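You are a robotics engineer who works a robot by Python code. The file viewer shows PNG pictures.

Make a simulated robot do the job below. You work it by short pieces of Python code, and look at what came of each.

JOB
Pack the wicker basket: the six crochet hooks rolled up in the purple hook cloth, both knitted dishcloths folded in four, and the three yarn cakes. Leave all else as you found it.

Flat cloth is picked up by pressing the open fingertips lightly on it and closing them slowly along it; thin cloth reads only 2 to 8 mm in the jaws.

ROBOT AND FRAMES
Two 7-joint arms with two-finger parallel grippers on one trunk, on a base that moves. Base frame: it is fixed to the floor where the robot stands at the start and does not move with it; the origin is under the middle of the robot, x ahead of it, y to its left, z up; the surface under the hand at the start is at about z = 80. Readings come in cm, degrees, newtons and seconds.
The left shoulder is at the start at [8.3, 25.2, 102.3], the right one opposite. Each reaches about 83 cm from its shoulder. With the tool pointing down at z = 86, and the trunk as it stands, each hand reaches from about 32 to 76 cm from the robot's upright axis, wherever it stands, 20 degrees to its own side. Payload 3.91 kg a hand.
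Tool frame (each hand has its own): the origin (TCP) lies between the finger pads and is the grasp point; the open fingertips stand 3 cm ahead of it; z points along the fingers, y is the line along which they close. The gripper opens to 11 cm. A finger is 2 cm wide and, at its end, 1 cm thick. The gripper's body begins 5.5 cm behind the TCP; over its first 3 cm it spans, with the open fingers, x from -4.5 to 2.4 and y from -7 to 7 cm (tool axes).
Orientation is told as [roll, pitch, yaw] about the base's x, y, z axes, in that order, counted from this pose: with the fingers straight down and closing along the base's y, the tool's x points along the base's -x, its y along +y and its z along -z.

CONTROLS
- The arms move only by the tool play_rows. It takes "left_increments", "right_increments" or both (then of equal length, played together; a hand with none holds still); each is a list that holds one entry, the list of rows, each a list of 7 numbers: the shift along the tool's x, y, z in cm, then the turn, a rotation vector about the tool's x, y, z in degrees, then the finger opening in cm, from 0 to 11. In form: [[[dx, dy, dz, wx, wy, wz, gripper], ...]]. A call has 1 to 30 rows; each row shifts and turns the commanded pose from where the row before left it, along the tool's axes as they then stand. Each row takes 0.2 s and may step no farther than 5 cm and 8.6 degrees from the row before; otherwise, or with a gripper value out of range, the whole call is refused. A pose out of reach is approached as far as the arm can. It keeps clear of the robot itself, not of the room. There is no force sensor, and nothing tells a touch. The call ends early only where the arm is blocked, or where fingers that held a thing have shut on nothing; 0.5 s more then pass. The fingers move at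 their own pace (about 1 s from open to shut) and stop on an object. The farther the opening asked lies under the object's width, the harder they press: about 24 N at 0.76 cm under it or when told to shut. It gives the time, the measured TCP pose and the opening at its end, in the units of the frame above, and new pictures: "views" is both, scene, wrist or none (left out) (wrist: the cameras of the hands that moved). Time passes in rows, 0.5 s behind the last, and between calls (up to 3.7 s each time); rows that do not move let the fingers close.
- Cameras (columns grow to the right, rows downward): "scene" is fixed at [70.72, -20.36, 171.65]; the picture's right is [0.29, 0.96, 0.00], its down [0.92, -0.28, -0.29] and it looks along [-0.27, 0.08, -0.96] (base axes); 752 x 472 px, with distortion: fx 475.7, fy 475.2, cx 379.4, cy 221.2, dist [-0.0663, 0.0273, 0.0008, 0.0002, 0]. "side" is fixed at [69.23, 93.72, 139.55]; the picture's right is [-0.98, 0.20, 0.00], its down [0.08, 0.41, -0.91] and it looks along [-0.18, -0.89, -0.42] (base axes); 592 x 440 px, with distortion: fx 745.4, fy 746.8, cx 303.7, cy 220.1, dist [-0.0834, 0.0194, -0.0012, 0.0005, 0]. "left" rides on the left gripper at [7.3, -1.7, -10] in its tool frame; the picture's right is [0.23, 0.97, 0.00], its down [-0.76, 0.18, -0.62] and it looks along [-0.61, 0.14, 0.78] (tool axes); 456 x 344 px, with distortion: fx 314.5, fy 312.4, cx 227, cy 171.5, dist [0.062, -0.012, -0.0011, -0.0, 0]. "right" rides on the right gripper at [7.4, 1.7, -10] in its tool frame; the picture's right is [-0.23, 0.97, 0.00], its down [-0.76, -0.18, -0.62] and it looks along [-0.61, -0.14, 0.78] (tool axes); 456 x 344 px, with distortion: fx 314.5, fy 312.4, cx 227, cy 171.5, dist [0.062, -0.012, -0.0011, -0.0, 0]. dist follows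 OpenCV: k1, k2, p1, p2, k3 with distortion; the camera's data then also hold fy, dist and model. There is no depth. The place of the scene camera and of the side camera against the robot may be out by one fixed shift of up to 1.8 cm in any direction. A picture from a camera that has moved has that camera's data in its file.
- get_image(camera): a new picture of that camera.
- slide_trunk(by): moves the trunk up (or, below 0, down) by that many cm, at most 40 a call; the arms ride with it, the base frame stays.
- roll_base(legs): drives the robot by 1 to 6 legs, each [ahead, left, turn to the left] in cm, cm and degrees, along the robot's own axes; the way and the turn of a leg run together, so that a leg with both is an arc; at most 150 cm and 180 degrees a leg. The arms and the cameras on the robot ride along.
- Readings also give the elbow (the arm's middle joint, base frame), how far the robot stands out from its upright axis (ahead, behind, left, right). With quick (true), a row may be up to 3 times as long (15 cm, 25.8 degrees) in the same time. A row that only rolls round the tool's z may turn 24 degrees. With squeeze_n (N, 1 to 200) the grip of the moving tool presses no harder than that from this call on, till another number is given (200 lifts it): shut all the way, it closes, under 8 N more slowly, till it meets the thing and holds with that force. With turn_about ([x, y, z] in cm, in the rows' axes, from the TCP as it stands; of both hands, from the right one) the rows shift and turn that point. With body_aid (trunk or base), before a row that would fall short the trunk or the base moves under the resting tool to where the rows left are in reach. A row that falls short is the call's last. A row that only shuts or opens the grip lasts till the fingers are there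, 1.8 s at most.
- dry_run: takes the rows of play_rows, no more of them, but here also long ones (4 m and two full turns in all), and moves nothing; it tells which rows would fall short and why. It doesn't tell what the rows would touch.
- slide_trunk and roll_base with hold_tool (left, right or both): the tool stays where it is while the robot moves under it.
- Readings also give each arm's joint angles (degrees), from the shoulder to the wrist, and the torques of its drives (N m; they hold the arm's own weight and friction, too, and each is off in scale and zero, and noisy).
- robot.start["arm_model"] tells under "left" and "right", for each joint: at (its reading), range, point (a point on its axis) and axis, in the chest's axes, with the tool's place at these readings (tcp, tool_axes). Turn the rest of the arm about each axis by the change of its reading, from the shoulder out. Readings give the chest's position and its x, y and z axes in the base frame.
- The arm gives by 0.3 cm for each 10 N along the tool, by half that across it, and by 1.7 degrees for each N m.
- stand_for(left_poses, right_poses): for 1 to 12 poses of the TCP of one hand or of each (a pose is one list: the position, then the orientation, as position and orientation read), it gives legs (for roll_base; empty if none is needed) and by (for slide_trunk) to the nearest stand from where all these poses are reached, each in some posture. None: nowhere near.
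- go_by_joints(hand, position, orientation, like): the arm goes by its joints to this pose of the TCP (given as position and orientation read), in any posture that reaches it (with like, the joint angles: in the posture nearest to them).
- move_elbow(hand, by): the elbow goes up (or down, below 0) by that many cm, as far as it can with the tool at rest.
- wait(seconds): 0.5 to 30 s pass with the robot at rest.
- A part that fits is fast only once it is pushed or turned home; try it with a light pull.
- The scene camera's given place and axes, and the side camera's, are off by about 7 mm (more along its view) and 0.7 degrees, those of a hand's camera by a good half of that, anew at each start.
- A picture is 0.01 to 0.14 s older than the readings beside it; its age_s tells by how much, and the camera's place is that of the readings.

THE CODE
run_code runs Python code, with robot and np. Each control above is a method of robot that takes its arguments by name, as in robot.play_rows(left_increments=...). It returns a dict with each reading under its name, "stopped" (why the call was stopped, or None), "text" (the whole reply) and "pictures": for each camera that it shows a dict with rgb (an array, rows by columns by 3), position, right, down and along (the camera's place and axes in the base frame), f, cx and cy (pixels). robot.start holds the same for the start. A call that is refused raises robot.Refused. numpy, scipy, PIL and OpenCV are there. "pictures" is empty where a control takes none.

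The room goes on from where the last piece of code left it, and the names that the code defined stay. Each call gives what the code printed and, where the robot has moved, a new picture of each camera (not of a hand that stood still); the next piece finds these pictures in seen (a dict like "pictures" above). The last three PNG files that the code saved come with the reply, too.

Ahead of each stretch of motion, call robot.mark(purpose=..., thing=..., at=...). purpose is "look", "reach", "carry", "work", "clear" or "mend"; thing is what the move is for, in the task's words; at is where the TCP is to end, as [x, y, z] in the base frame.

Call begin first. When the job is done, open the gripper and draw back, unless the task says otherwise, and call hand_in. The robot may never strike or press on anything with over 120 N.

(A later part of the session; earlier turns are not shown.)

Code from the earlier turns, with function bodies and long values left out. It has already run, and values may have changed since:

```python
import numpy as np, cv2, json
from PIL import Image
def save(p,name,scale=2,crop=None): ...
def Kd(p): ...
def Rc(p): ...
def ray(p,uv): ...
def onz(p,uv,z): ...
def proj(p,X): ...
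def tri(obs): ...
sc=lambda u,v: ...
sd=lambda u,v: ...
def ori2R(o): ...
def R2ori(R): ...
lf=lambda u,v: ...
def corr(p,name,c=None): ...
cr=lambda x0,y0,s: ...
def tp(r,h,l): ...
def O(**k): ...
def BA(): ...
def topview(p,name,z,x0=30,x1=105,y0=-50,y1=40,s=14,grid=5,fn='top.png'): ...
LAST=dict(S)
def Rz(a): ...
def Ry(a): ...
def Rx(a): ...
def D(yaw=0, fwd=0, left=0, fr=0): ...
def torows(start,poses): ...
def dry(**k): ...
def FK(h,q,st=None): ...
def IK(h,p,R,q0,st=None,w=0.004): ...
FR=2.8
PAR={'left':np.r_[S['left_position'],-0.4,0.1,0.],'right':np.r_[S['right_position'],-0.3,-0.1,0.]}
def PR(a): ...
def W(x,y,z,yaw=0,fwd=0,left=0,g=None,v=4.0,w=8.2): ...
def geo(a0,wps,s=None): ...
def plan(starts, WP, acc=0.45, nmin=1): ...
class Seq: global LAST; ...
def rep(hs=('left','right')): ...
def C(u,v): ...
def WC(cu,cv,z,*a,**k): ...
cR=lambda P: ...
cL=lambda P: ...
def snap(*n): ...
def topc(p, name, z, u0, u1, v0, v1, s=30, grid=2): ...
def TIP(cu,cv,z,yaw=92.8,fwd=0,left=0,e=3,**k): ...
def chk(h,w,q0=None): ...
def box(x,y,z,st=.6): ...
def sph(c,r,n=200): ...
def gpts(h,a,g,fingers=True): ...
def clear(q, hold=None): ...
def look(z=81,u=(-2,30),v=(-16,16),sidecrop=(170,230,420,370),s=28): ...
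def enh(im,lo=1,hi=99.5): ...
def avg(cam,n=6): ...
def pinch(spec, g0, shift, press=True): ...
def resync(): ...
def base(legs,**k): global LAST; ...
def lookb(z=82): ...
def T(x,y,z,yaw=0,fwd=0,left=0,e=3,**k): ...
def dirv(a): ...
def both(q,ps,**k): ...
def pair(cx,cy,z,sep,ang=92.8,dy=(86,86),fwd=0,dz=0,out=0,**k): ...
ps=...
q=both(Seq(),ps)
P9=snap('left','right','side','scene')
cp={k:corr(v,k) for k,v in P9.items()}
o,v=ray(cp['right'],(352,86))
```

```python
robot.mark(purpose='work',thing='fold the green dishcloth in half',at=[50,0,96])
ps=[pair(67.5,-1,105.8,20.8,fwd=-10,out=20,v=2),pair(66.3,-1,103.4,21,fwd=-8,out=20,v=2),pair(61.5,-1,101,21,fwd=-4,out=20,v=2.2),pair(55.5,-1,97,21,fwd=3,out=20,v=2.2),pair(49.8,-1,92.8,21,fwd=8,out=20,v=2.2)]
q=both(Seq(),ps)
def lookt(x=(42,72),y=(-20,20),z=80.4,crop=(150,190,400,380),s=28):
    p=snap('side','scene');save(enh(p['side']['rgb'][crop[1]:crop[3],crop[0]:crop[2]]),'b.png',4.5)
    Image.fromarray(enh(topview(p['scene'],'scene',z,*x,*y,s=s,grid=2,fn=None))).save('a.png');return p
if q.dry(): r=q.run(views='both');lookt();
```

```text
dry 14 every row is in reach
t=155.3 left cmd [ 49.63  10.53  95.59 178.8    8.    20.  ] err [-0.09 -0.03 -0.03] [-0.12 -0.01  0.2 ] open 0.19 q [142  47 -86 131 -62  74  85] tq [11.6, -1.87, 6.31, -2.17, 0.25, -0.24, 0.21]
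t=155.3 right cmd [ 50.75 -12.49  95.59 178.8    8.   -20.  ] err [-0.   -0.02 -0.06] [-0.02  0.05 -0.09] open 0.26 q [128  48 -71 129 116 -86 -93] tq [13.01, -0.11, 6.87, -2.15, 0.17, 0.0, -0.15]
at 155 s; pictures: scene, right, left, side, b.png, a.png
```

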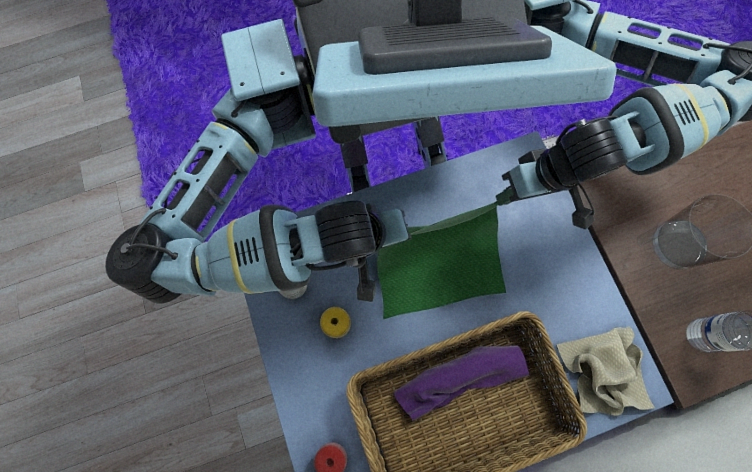

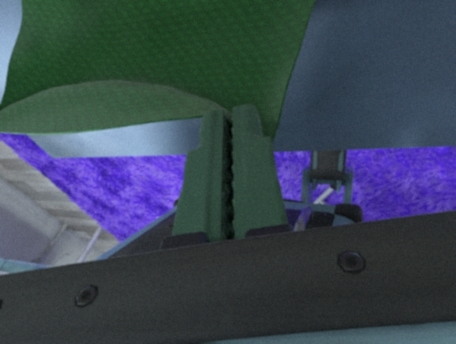

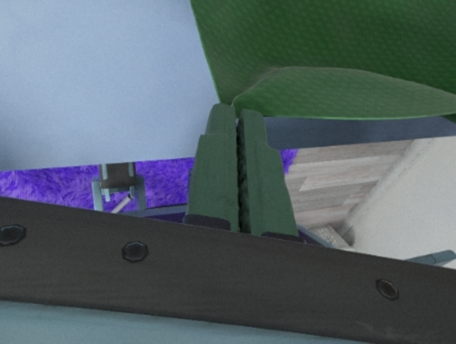

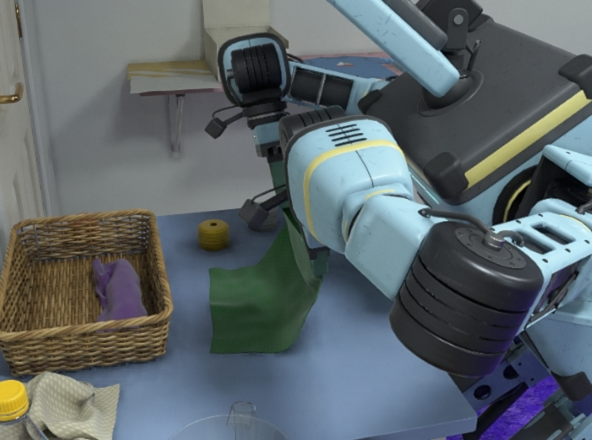

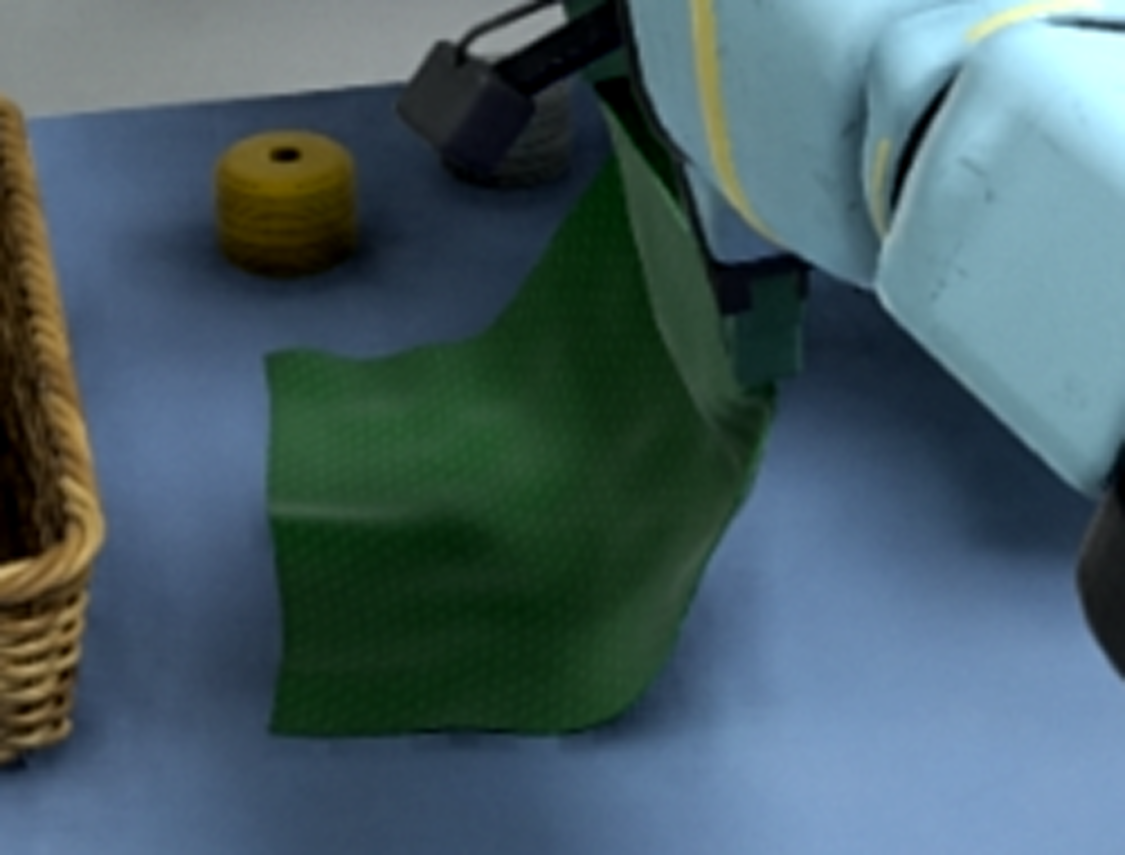

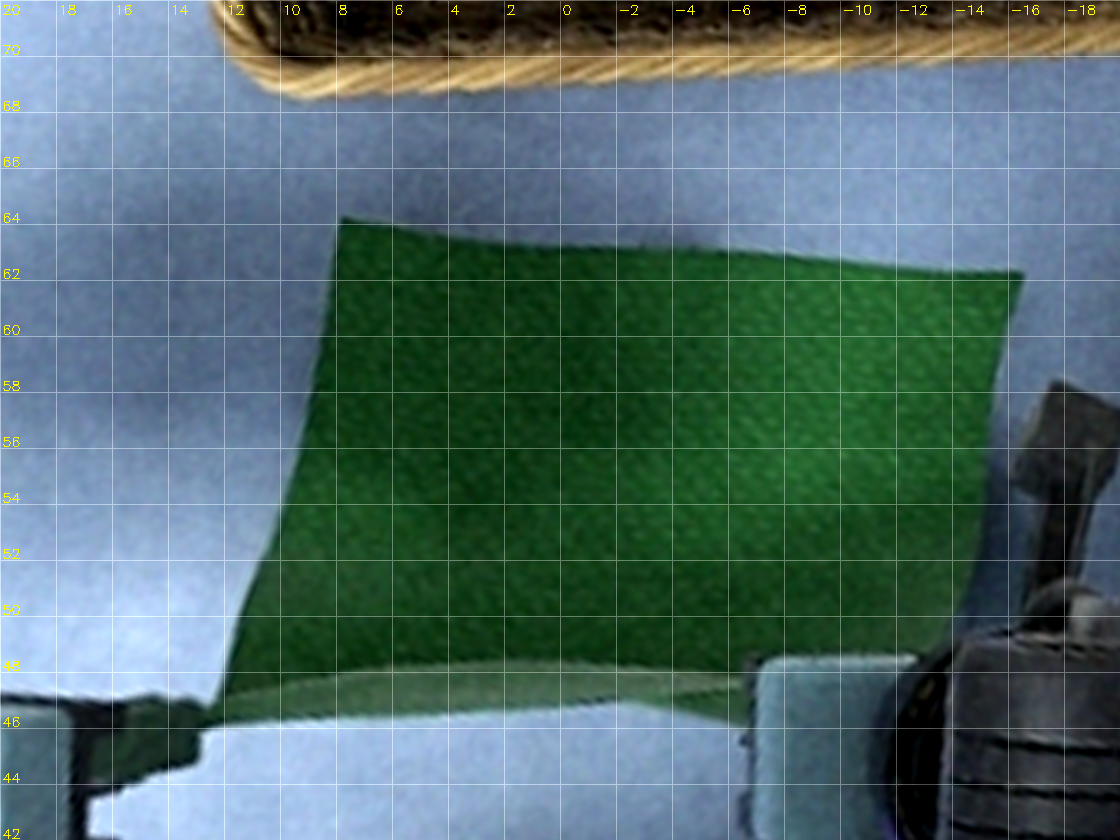

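```python
ps=[pair(53,-1.5,91.4,21,91,fwd=8,out=20,v=2),pair(57,-2.3,89.4,21,88.5,fwd=8,out=18,v=2),pair(60.3,-3,86.1,21,86.5,fwd=8,out=16,v=2),pair(62.1,-3.4,83.2,21,85.5,fwd=8,out=15,v=1.5),pair(62.5,-3.45,81.5,21,85.4,fwd=8,out=15,v=1)]
robot.mark(purpose='work',thing='fold the green dishcloth in half',at=[62.9,-3.45,84.4])
q=both(Seq(),ps)
if q.dry(): r=q.run(views='both');lookt();
```

```text
dry 12 every row is in reach
t=158.3 left cmd [ 63.71   7.81  84.37 171.4    8.    15.  ] err [-0.15 -0.03  0.14] [-0.24  0.12 -0.13] open 0.24 q [129  32 -95 102 -74  75  60] tq [15.11, -0.06, 5.53, -0.7, -0.2, 0.06, 0.15]
t=158.3 right cmd [ 62.1  -14.67  84.37 171.4    8.   -15.  ] err [-0.06  0.02  0.03] [ 0.3  -0.23  0.24] open 0.26 q [ 118   44  -81  109  101  -86 -106] tq [15.98, 1.07, 7.92, 0.1, 0.05, -0.35, -0.04]
at 158 s; pictures: scene, right, left, side, b.png, a.png
```

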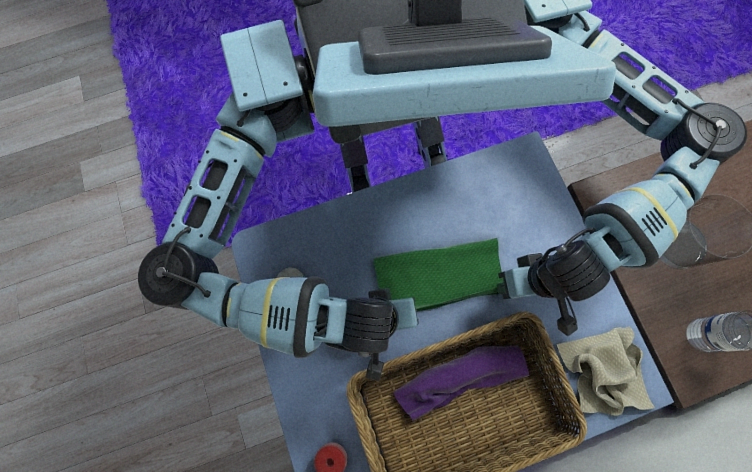

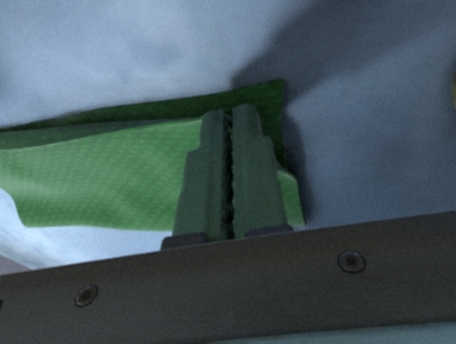

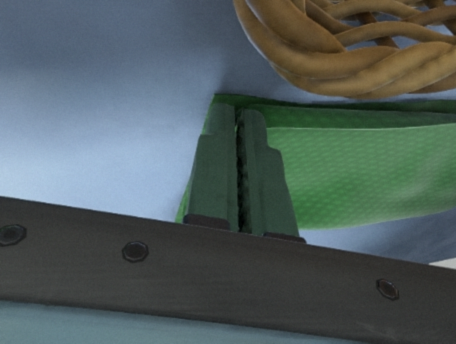

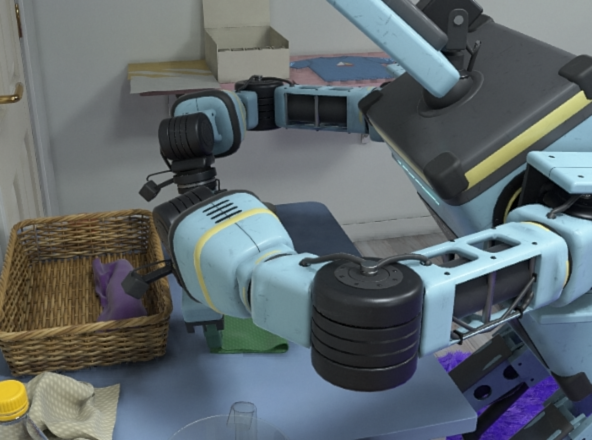

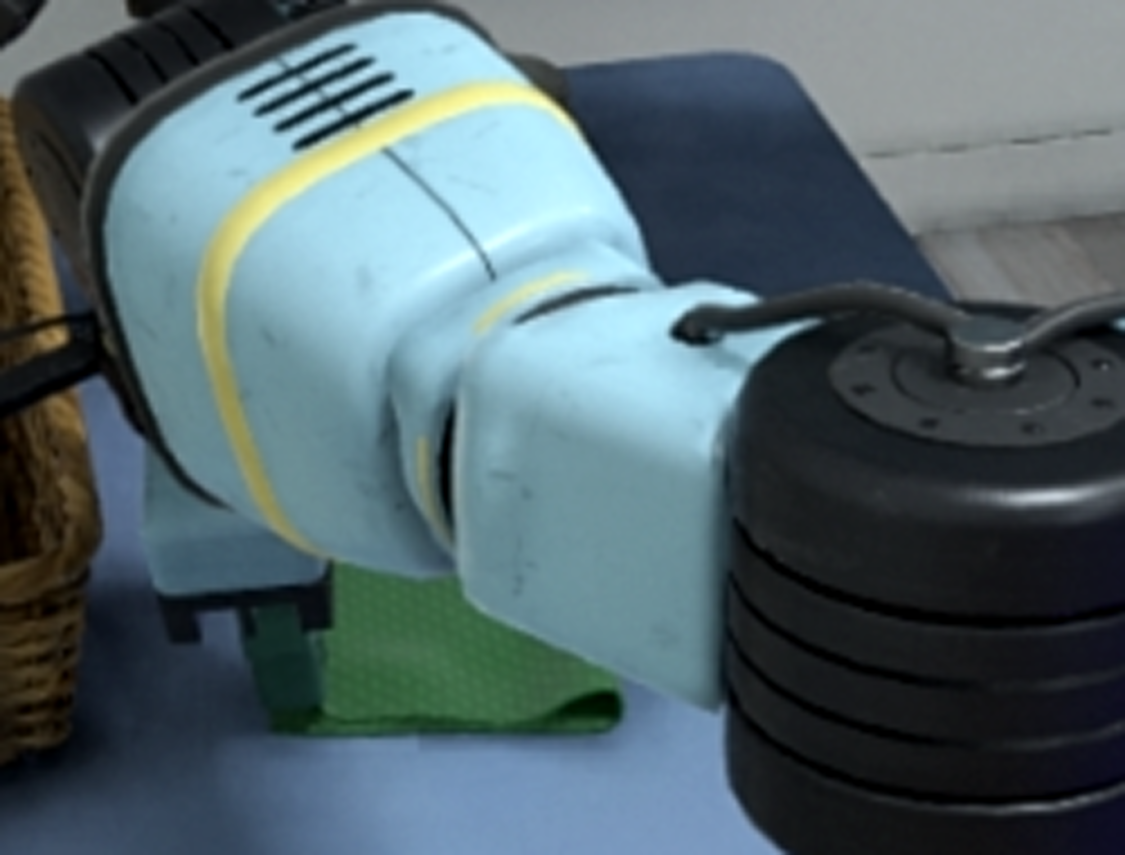

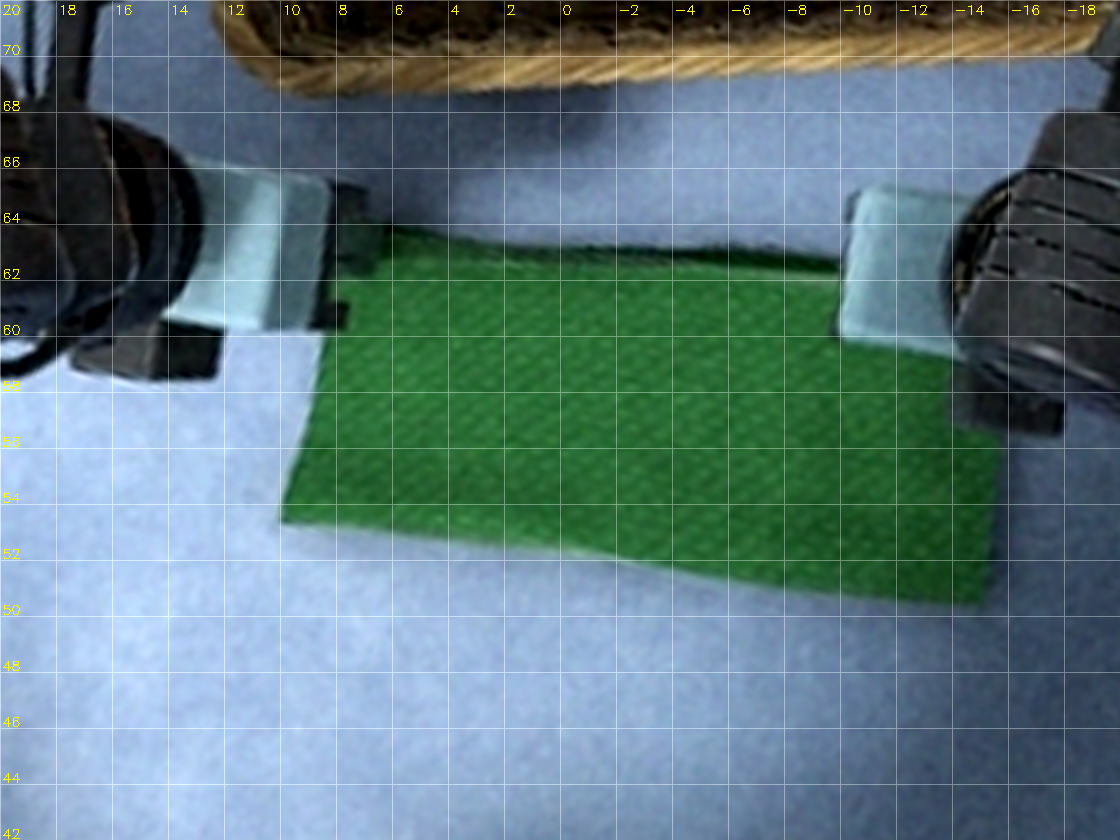

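```python
robot.mark(purpose='clear',thing='half-folded green dishcloth',at=[56.5,-15,87])
q=Seq()
d=dirv(85.4)
for i,g in enumerate([1.5,2.8,3.6]):
    s=[.4,1.0,1.4][i]
    q.r['left'].append((PAR['left']+np.r_[d*s,.1*i,0,0,0],g));q.r['right'].append((PAR['right']+np.r_[-d*s,.1*i,0,0,0],g))
q.go('left',T(63.6,9.8,86,171,6,15,v=2),T(60,20,93,140,0,5))
q.go('right',T(61.3,-16.2,85.5,171,5,-12,v=2),T(56.5,-14.8,85,173,0,-3,g=4,v=2))
clear(q)
if q.dry(): r=q.run(views='both');lookt();
save(enh(r['pictures']['right']['rgb']),'c.png',2.5)
```

```text
hands apart min 13.3 at row 0; lowest left 80.8 right 80.9
dry 12 every row is in reach
t=161.1 left cmd [ 59.99  20.26  95.99 140.    -0.     5.  ] err [-0.13  0.05  0.01] [-0.01 -0.13 -0.1 ] open 3.64 q [142  50 -88 116 -72  94  27] tq [12.95, -2.12, 5.96, -1.03, 0.06, -0.41, 0.29]
t=161.1 right cmd [ 56.51 -14.96  88.   173.     0.    -3.  ] err [-0.01 -0.05 -0.04] [ 0.03 -0.11  0.09] open 3.98 q [126  44 -83 125  96 -93 -91] tq [14.15, -0.1, 6.82, -0.87, 0.04, 0.11, -0.08]
at 161 s; pictures: scene, right, left, side, b.png, a.png, c.png
```

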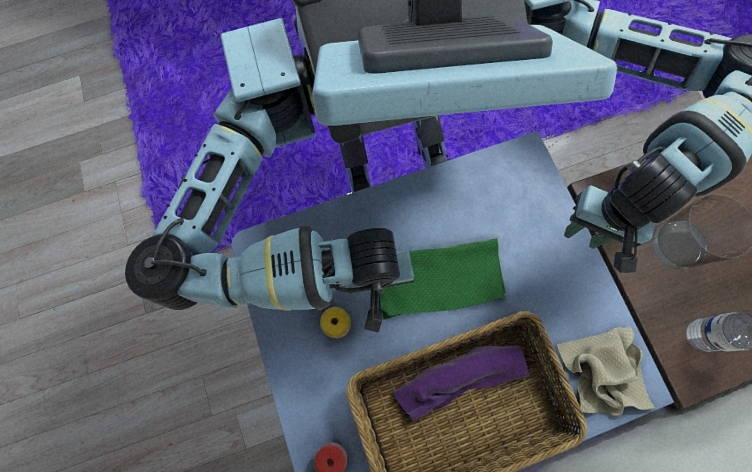

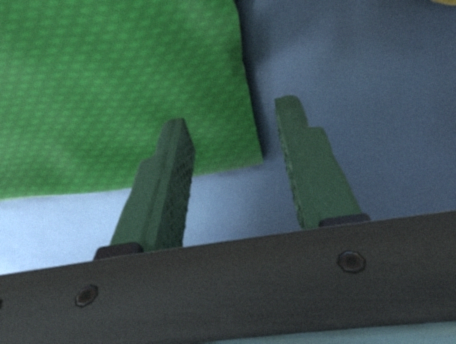

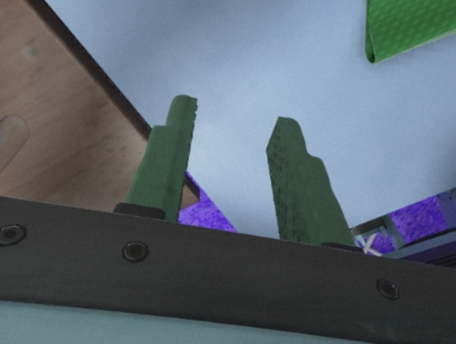

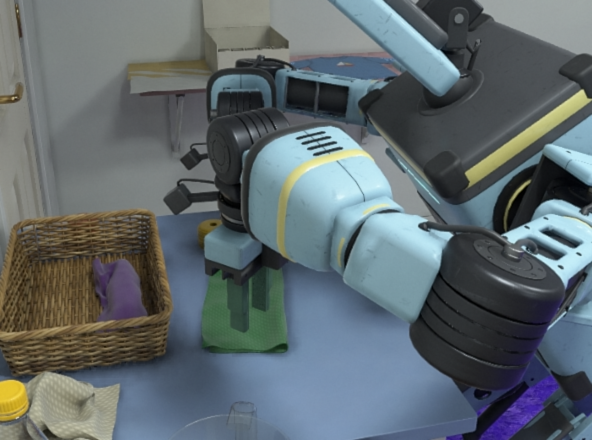

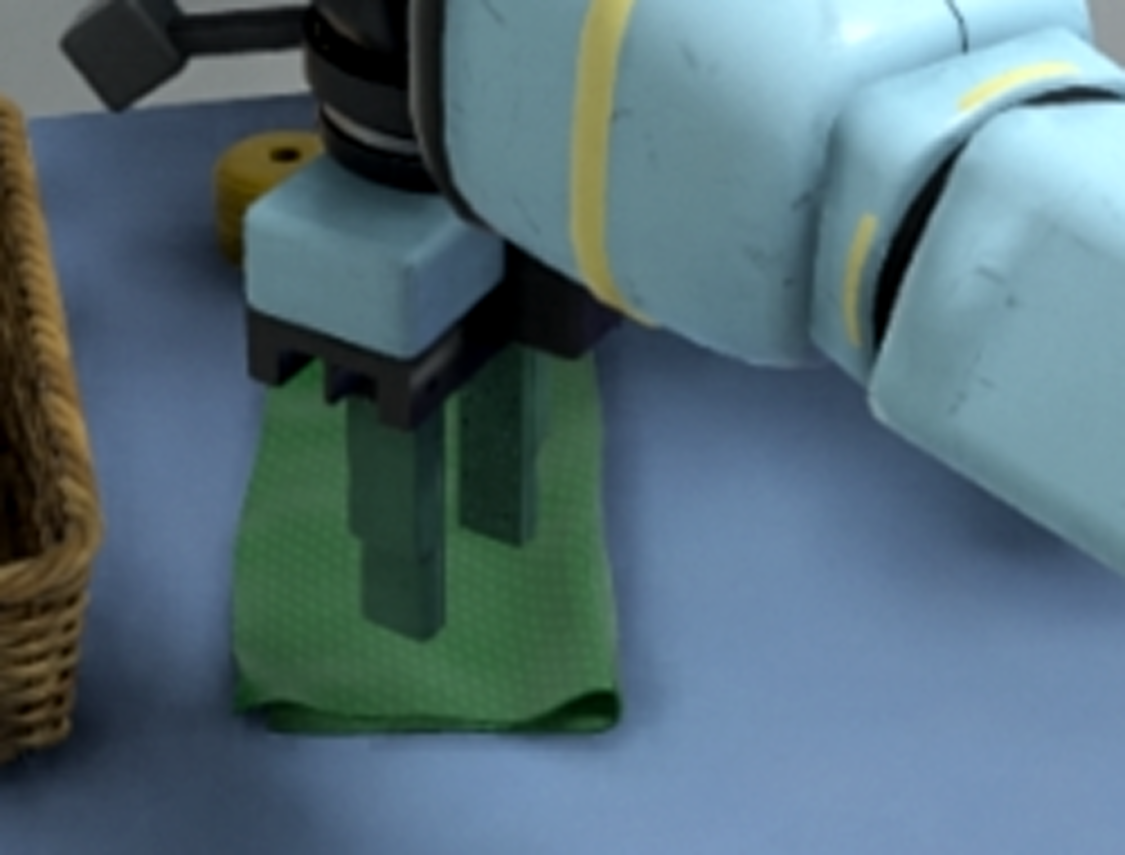

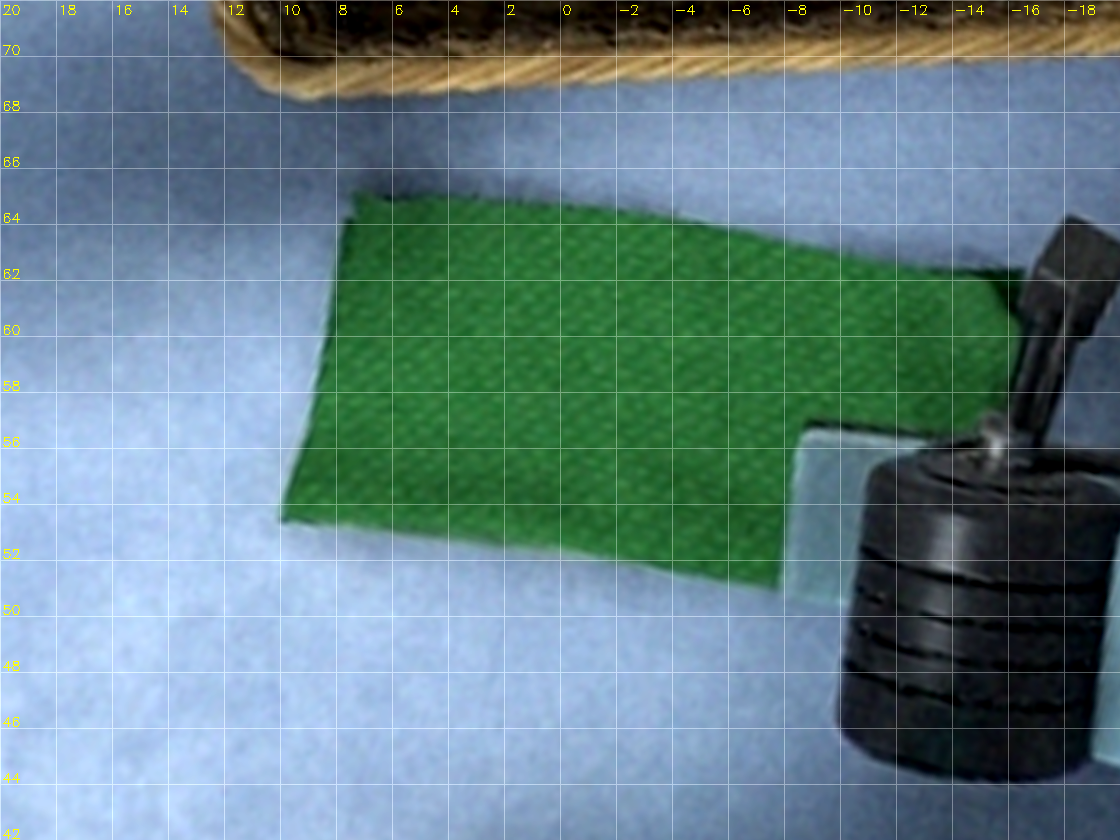

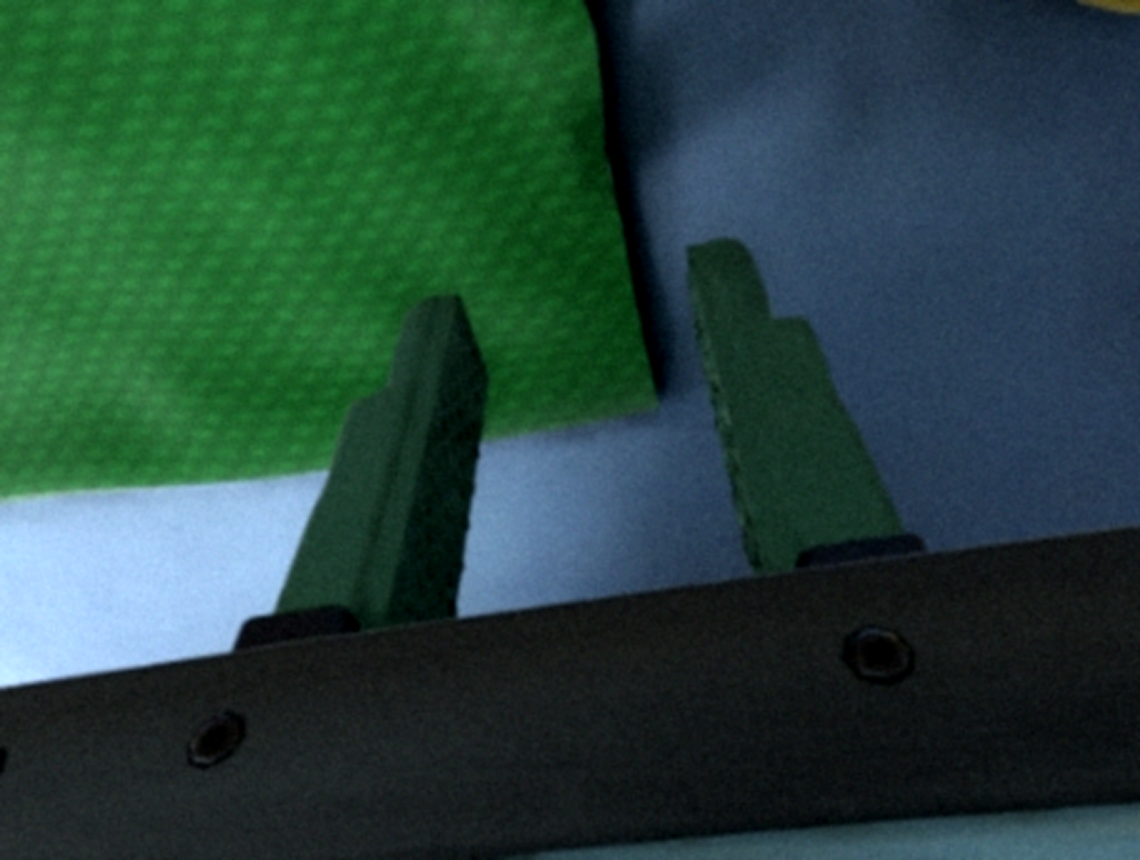

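```python
p=snap('right')['right']
Image.fromarray(enh(topview(p,'right',80.5,48,64,-22,-6,s=50,grid=1,fn=None))).save('a.png')
def leanto(ang,t):
    # lean of t degrees toward world direction ang -> (fwd,left)
    return t*np.cos(np.radians(ang-FR)),t*np.sin(np.radians(ang-FR))
def scoop(h,E,ain,yaw,g0,th,zt,gap=.4,press=.25,tmax=11):
    # E: point on the cloth's edge; ain: direction from the edge into the cloth; zt: told tip height of the bare table
    d=dirv(ain);I=np.array(E)+d*(g0-gap)   # inner finger's face stays here
    def pose(g,**k):
        t=min(tmax,np.degrees(np.arctan(th/(g+.8))));f,l=leanto(ain+180,t);c=I-d*g/2
        return T(c[0],c[1],zt+th-np.sin(np.radians(t))*(g/2+.1)-press,yaw,f,l,**k)
    w0=pose(g0,v=.8);up=dict(w0);up['a']=w0['a']+[0,0,1.8,0,0,0];up['g']=g0;up['v']=2
    gs=list(np.arange(g0-.5,.25,-.5))+[0,0,0]
    rows=[(pose(max(g-.3,.5))['a'],float(g)) for g in gs]
    return up,w0,rows
```

```text
at 161 s; pictures: a.png
```

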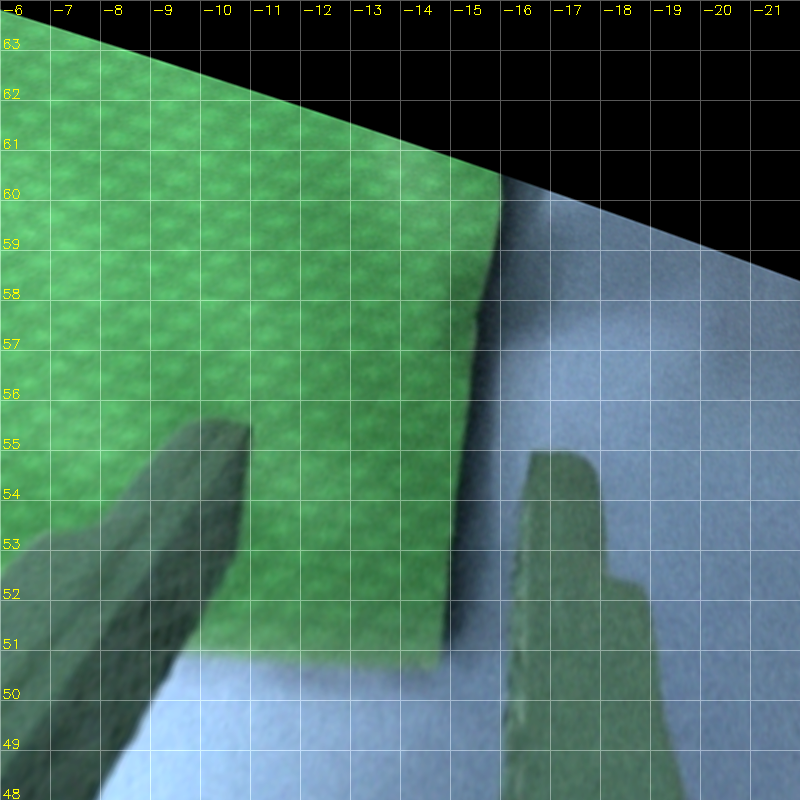

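```python
up,w0,rows=scoop('right',(57,-15.5),83,173,4.0,.52,80.03)
robot.mark(purpose='reach',thing='right end of the half-folded green dishcloth',at=list(w0['a'][:3]))
q=Seq().go('right',up,w0)
if q.dry():
    r=q.run();q=Seq();q.r['right']=rows;r=q.run(views='both')
    lookt();save(enh(r['pictures']['right']['rgb'][0:260,60:400]),'c.png',3)
```

```text
dry 5 every row is in reach
t=162.4 right cmd [ 57.16 -14.23  83.06 173.    -1.05  -6.09] err [-0.02 -0.02  0.32] [-0.3  -0.16  0.04] open 3.98 q [120  44 -85 125  88 -87 -92] tq [12.07, -0.21, 4.94, -0.02, 0.16, 0.08, -0.01]
t=166.3 right cmd [ 57.34 -12.74  83.18 173.    -1.87 -10.84] err [-0.04 -0.01  0.19] [-0.22 -0.16  0.12] open 0.66 q [118  44 -84 125  88 -83 -93] tq [12.01, 0.59, 5.48, 0.37, 0.0, 0.19, -0.1]
at 166 s; pictures: scene, right, side, b.png, a.png, c.png
```

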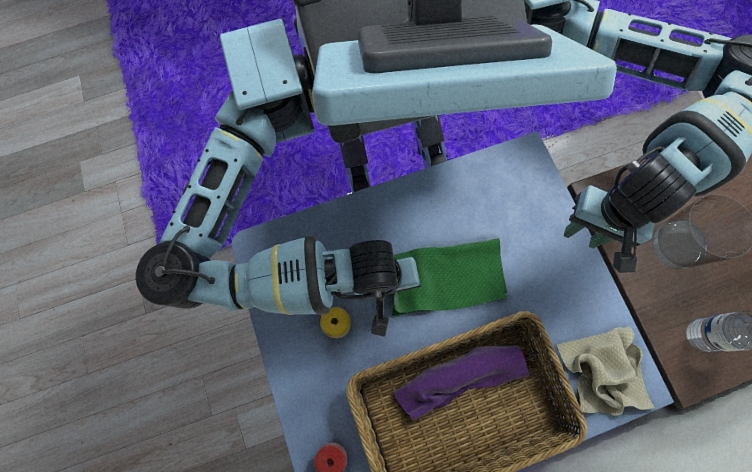

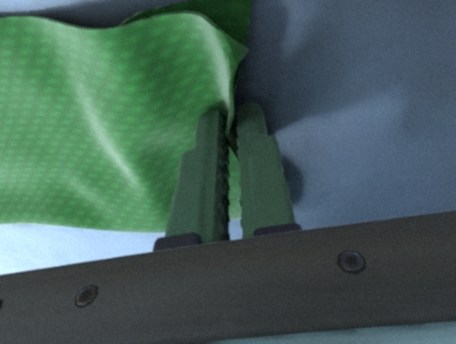

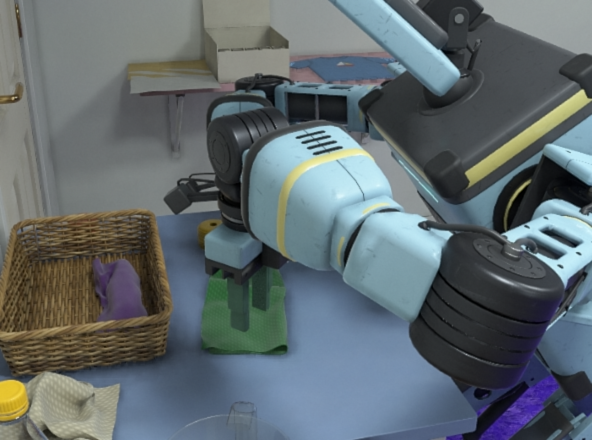

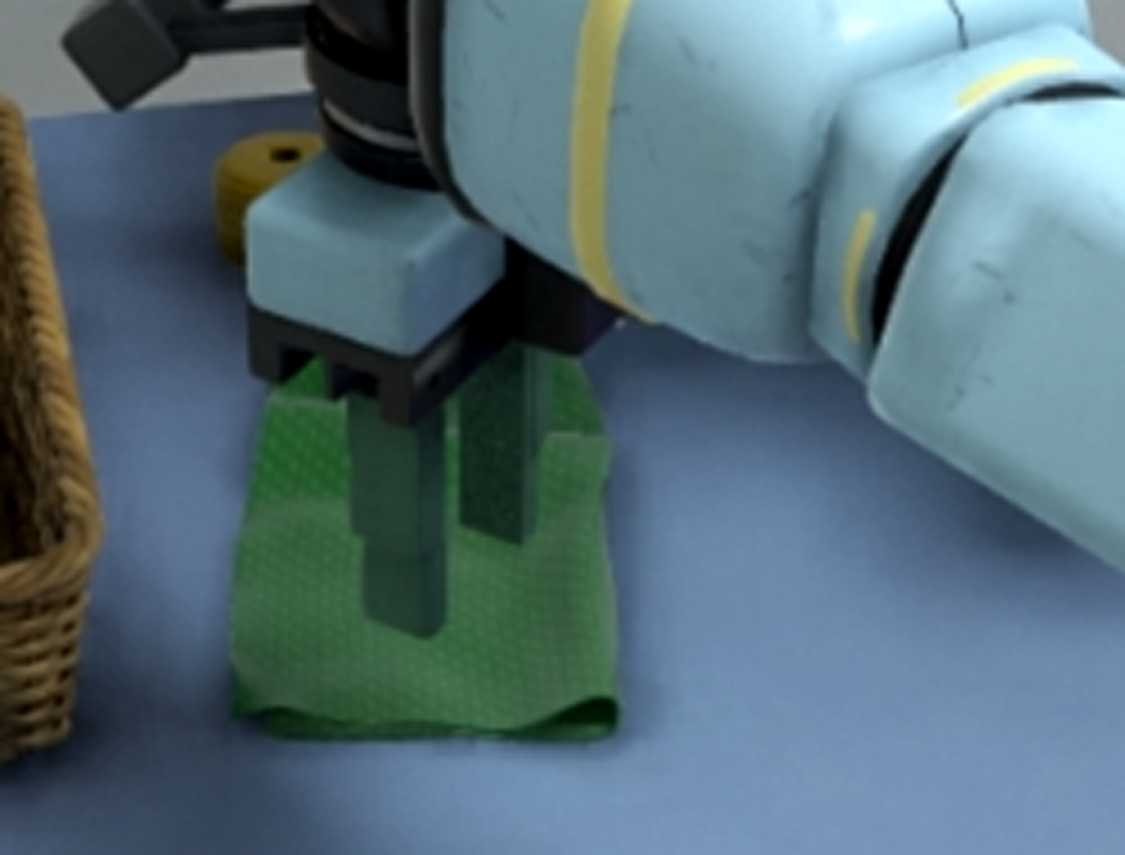

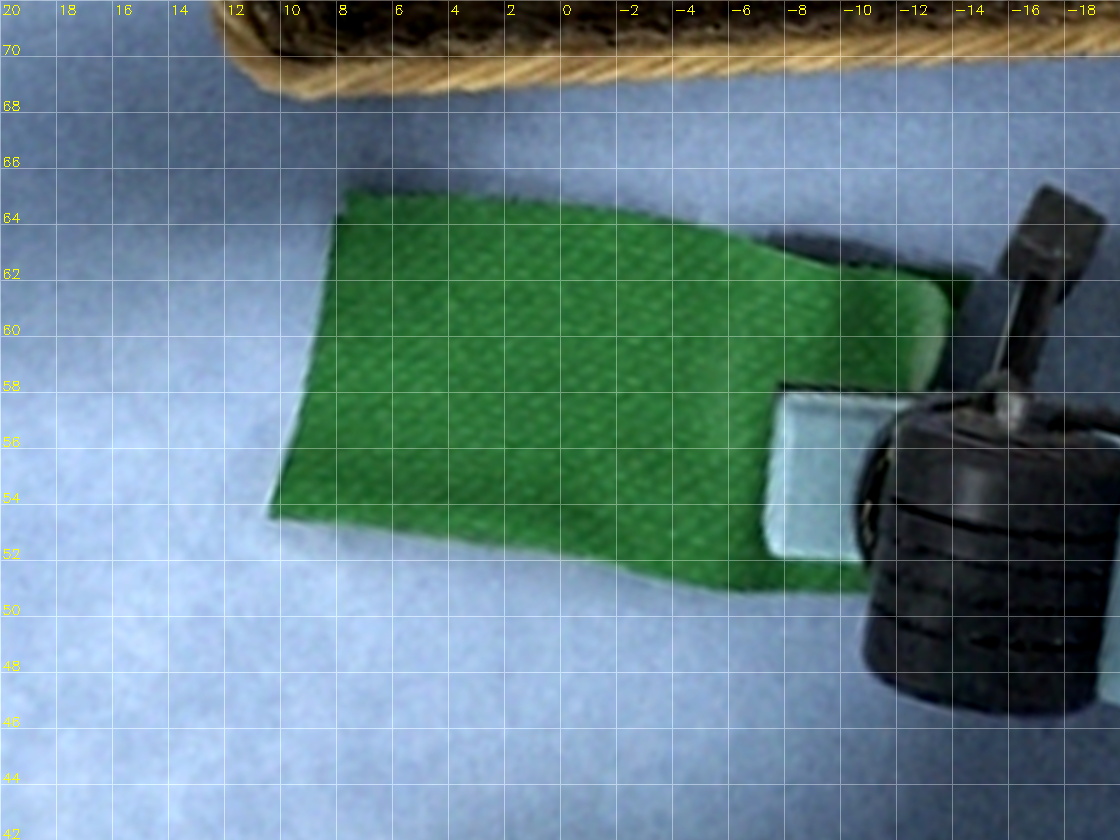

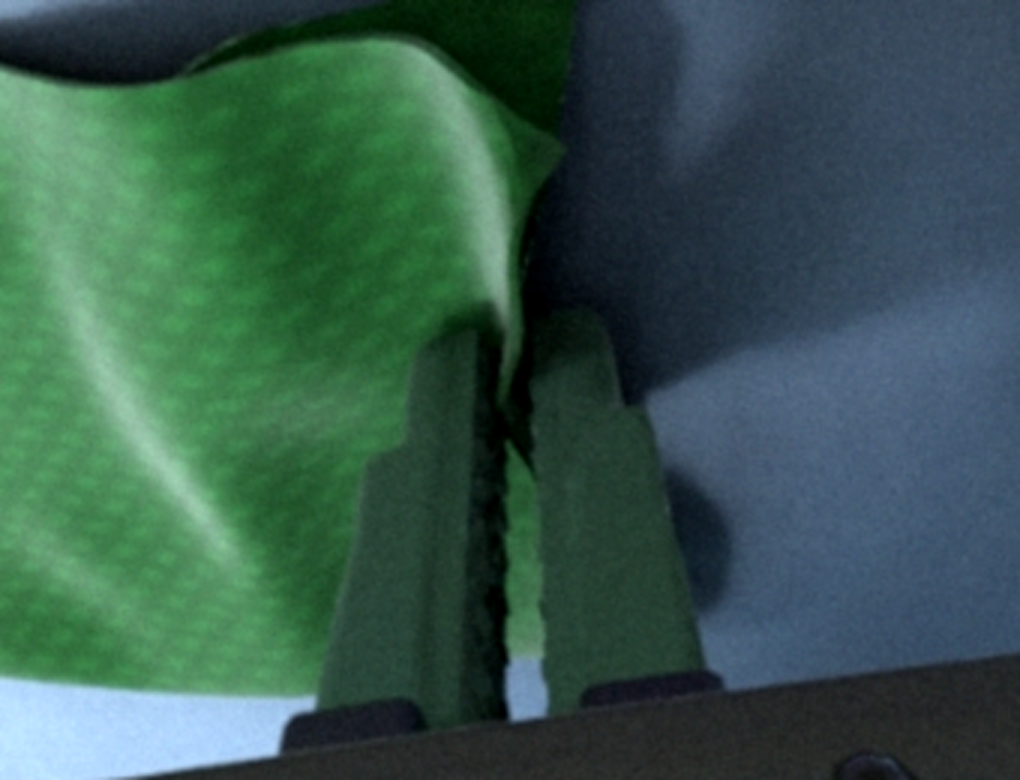

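```python
def TL(x,y,z,yaw,ang,t,**k):
    f,l=leanto(ang,t);return T(x,y,z,yaw,f,l,**k)
robot.mark(purpose='work',thing='fold the green dishcloth in four',at=[59.5,8.3,85])
path=[(57.4,-11.2,83.8,-10),(57.8,-7.5,87.8,-3),(58.4,-2,89.6,6),(58.9,3.5,87.5,15),(59.25,6.4,84.3,21),(59.35,7.1,82.6,22)]
q=Seq().go('right',*[TL(x,y,z,173,83,t,v=2) for x,y,z,t in path])
q.go('left',T(66,25,94,120,0,5,v=2))
clear(q)
if q.dry():
    r=q.run(views='both');lookt();save(enh(r['pictures']['right']['rgb'][0:260,60:456]),'c.png',3)
```

```text
hands apart min 0.1 at row 14; lowest left 92.8 right 80.9
dry 16 every row is in reach
t=170.0 left cmd [ 65.99  25.26  96.99 120.     0.     5.  ] err [-0.13  0.04  0.01] [-0.1   0.07 -0.1 ] open 3.64 q [141  50 -87 102 -74  98  -7] tq [13.68, -2.65, 6.51, -1.61, 0.05, -0.31, 0.21]
t=170.0 right cmd [ 59.48   8.22  85.38 173.     3.74  21.68] err [-0.05 -0.04 -0.04] [ 0.07 -0.1   0.2 ] open 0.27 q [ 133  -12  -98   74  101 -105  -89] tq [16.23, 0.96, 7.17, -1.8, 0.15, -0.48, -0.12]
at 170 s; pictures: scene, right, left, side, b.png, a.png, c.png
```

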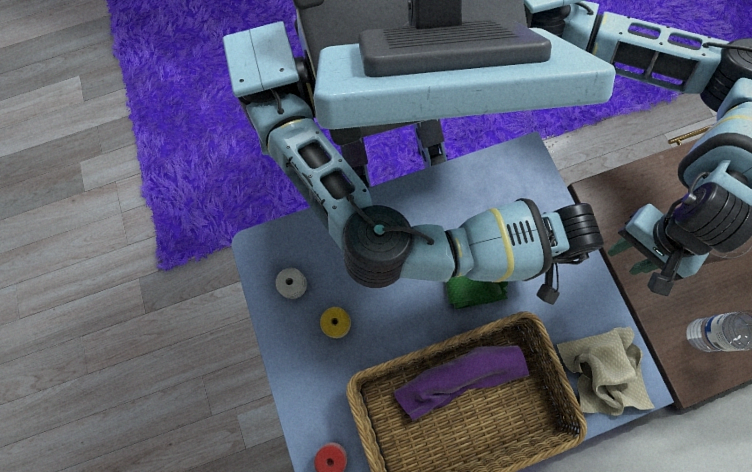

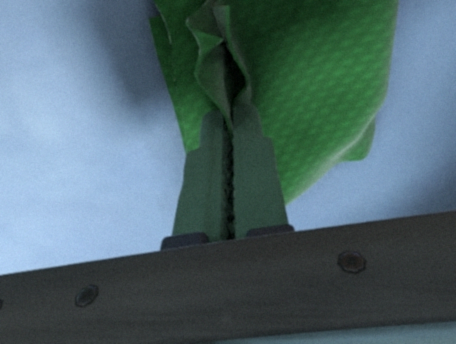

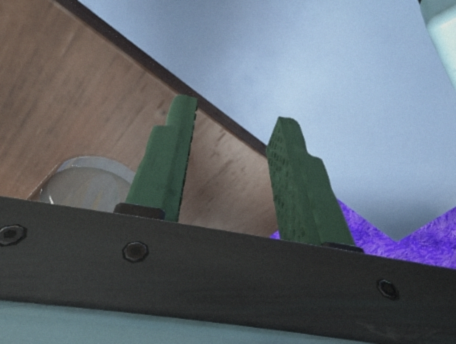

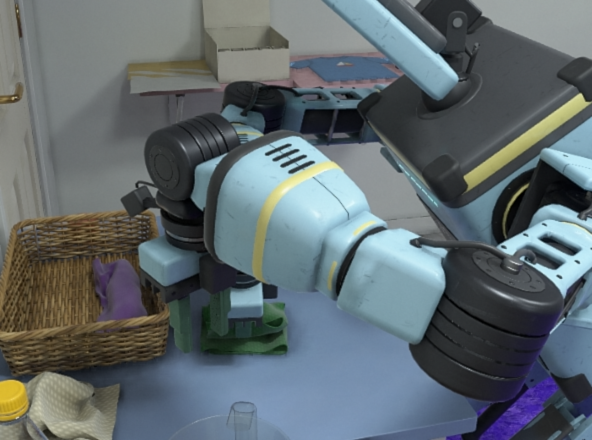

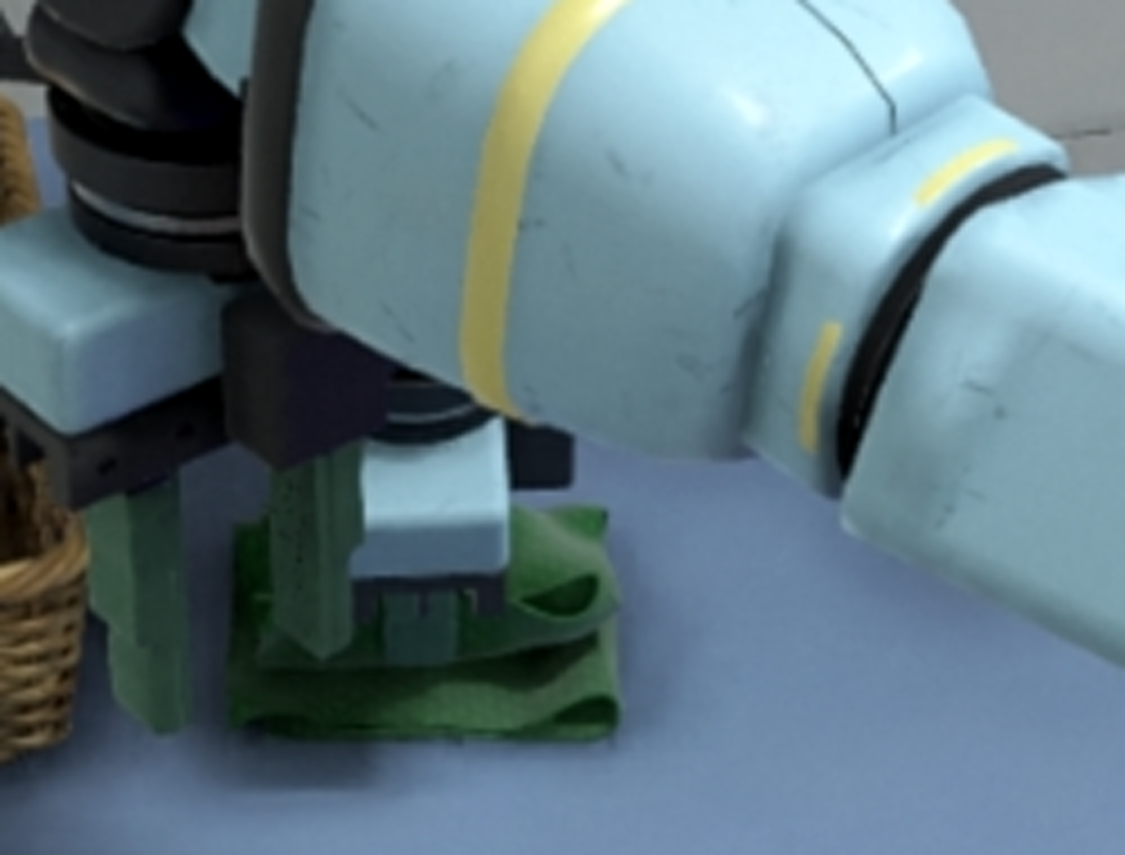

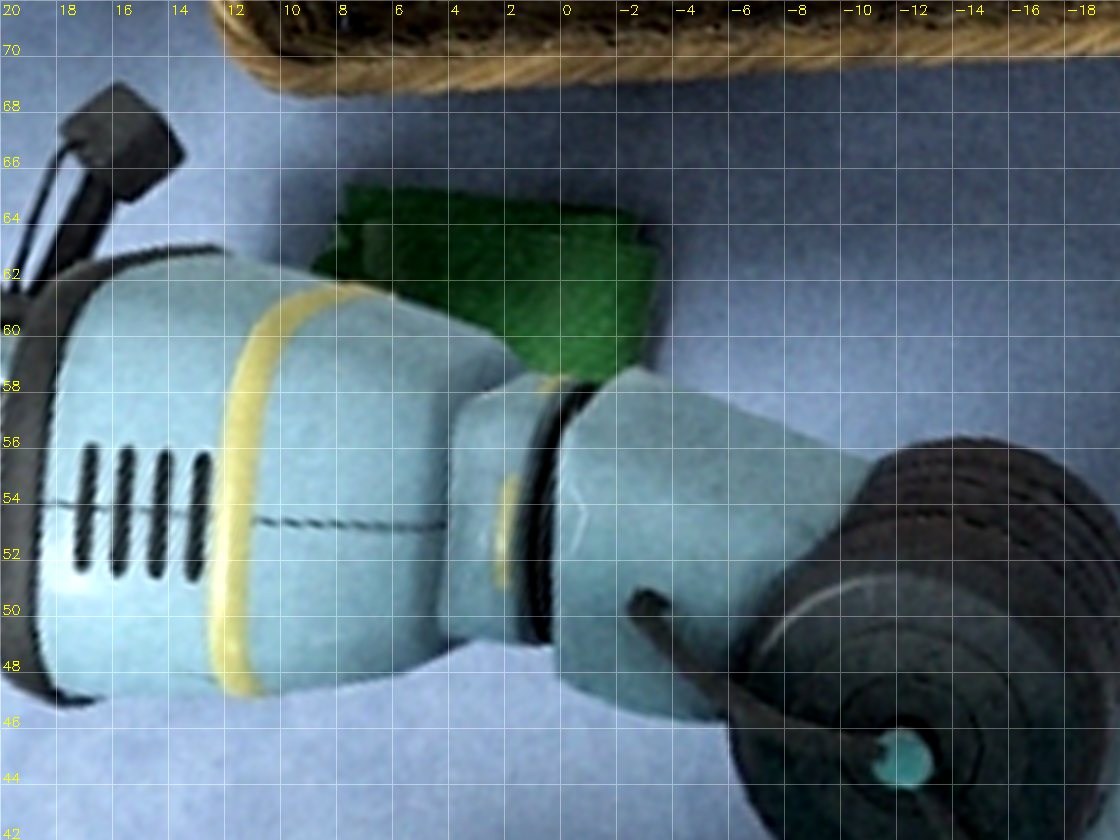

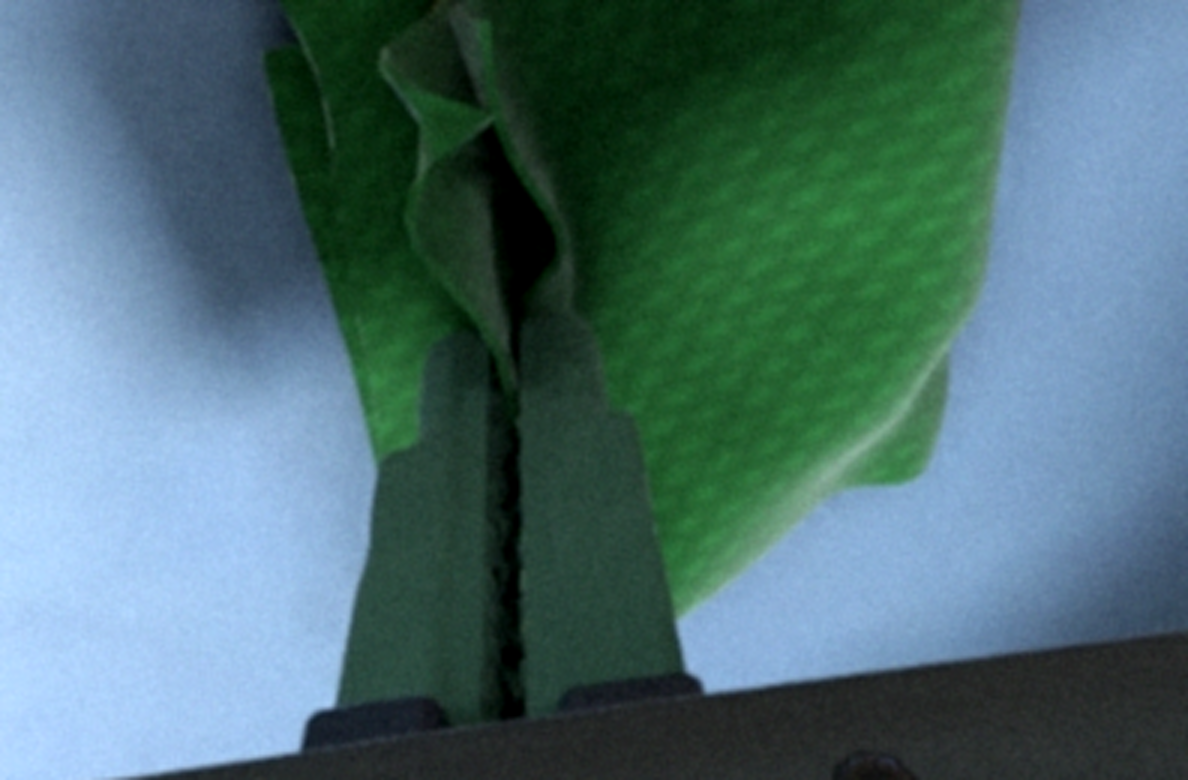

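```python
robot.mark(purpose='reach',thing='fold of the green dishcloth, folded in four',at=[58.2,-2.5,87])
q=Seq()
d=dirv(83)
q.r['right']+=[(PAR['right']+np.r_[d*s,dz,0,0,0],g) for s,dz,g in[(0,0,1.5),(0.1,.1,3),(0.1,.3,3)]]
q.go('right',TL(59.4,7.3,86.3,173,83,12,v=1.8),TL(58.2,-2.0,86,173,83,-4,g=4.6,v=2.5))
q.go('left',T(67.5,27.5,95,120,0,5,v=1.5))
print(np.round(clear(q),1))
if q.dry():
    r=q.run(views='both');lookt();save(enh(r['pictures']['right']['rgb']),'c.png',2.5)
```

```text
hands apart min 0.5 at row 0; lowest left 94.1 right 81.8
[ 0.5  1.7  2.4  3.1  4.6  6.8 10.7 13.5 16.1 18.6 20. ]
dry 11 every row is in reach
t=172.7 left cmd [ 67.49  27.76  97.99 120.     0.     5.  ] err [-0.12  0.05  0.01] [-0.15  0.15 -0.11] open 3.64 q [141  51 -87  97 -74 100 -12] tq [14.19, -2.5, 6.92, -0.58, 0.1, -0.41, 0.24]
t=172.7 right cmd [ 58.17  -2.21  88.99 173.    -0.68  -3.94] err [-0.08 -0.07 -0.01] [ 0.27 -0.23 -0.02] open 4.57 q [132  21 -88 111  97 -88 -83] tq [15.52, 0.08, 7.97, -1.79, 0.06, -0.1, -0.06]
at 173 s; pictures: scene, right, left, side, b.png, a.png, c.png
```

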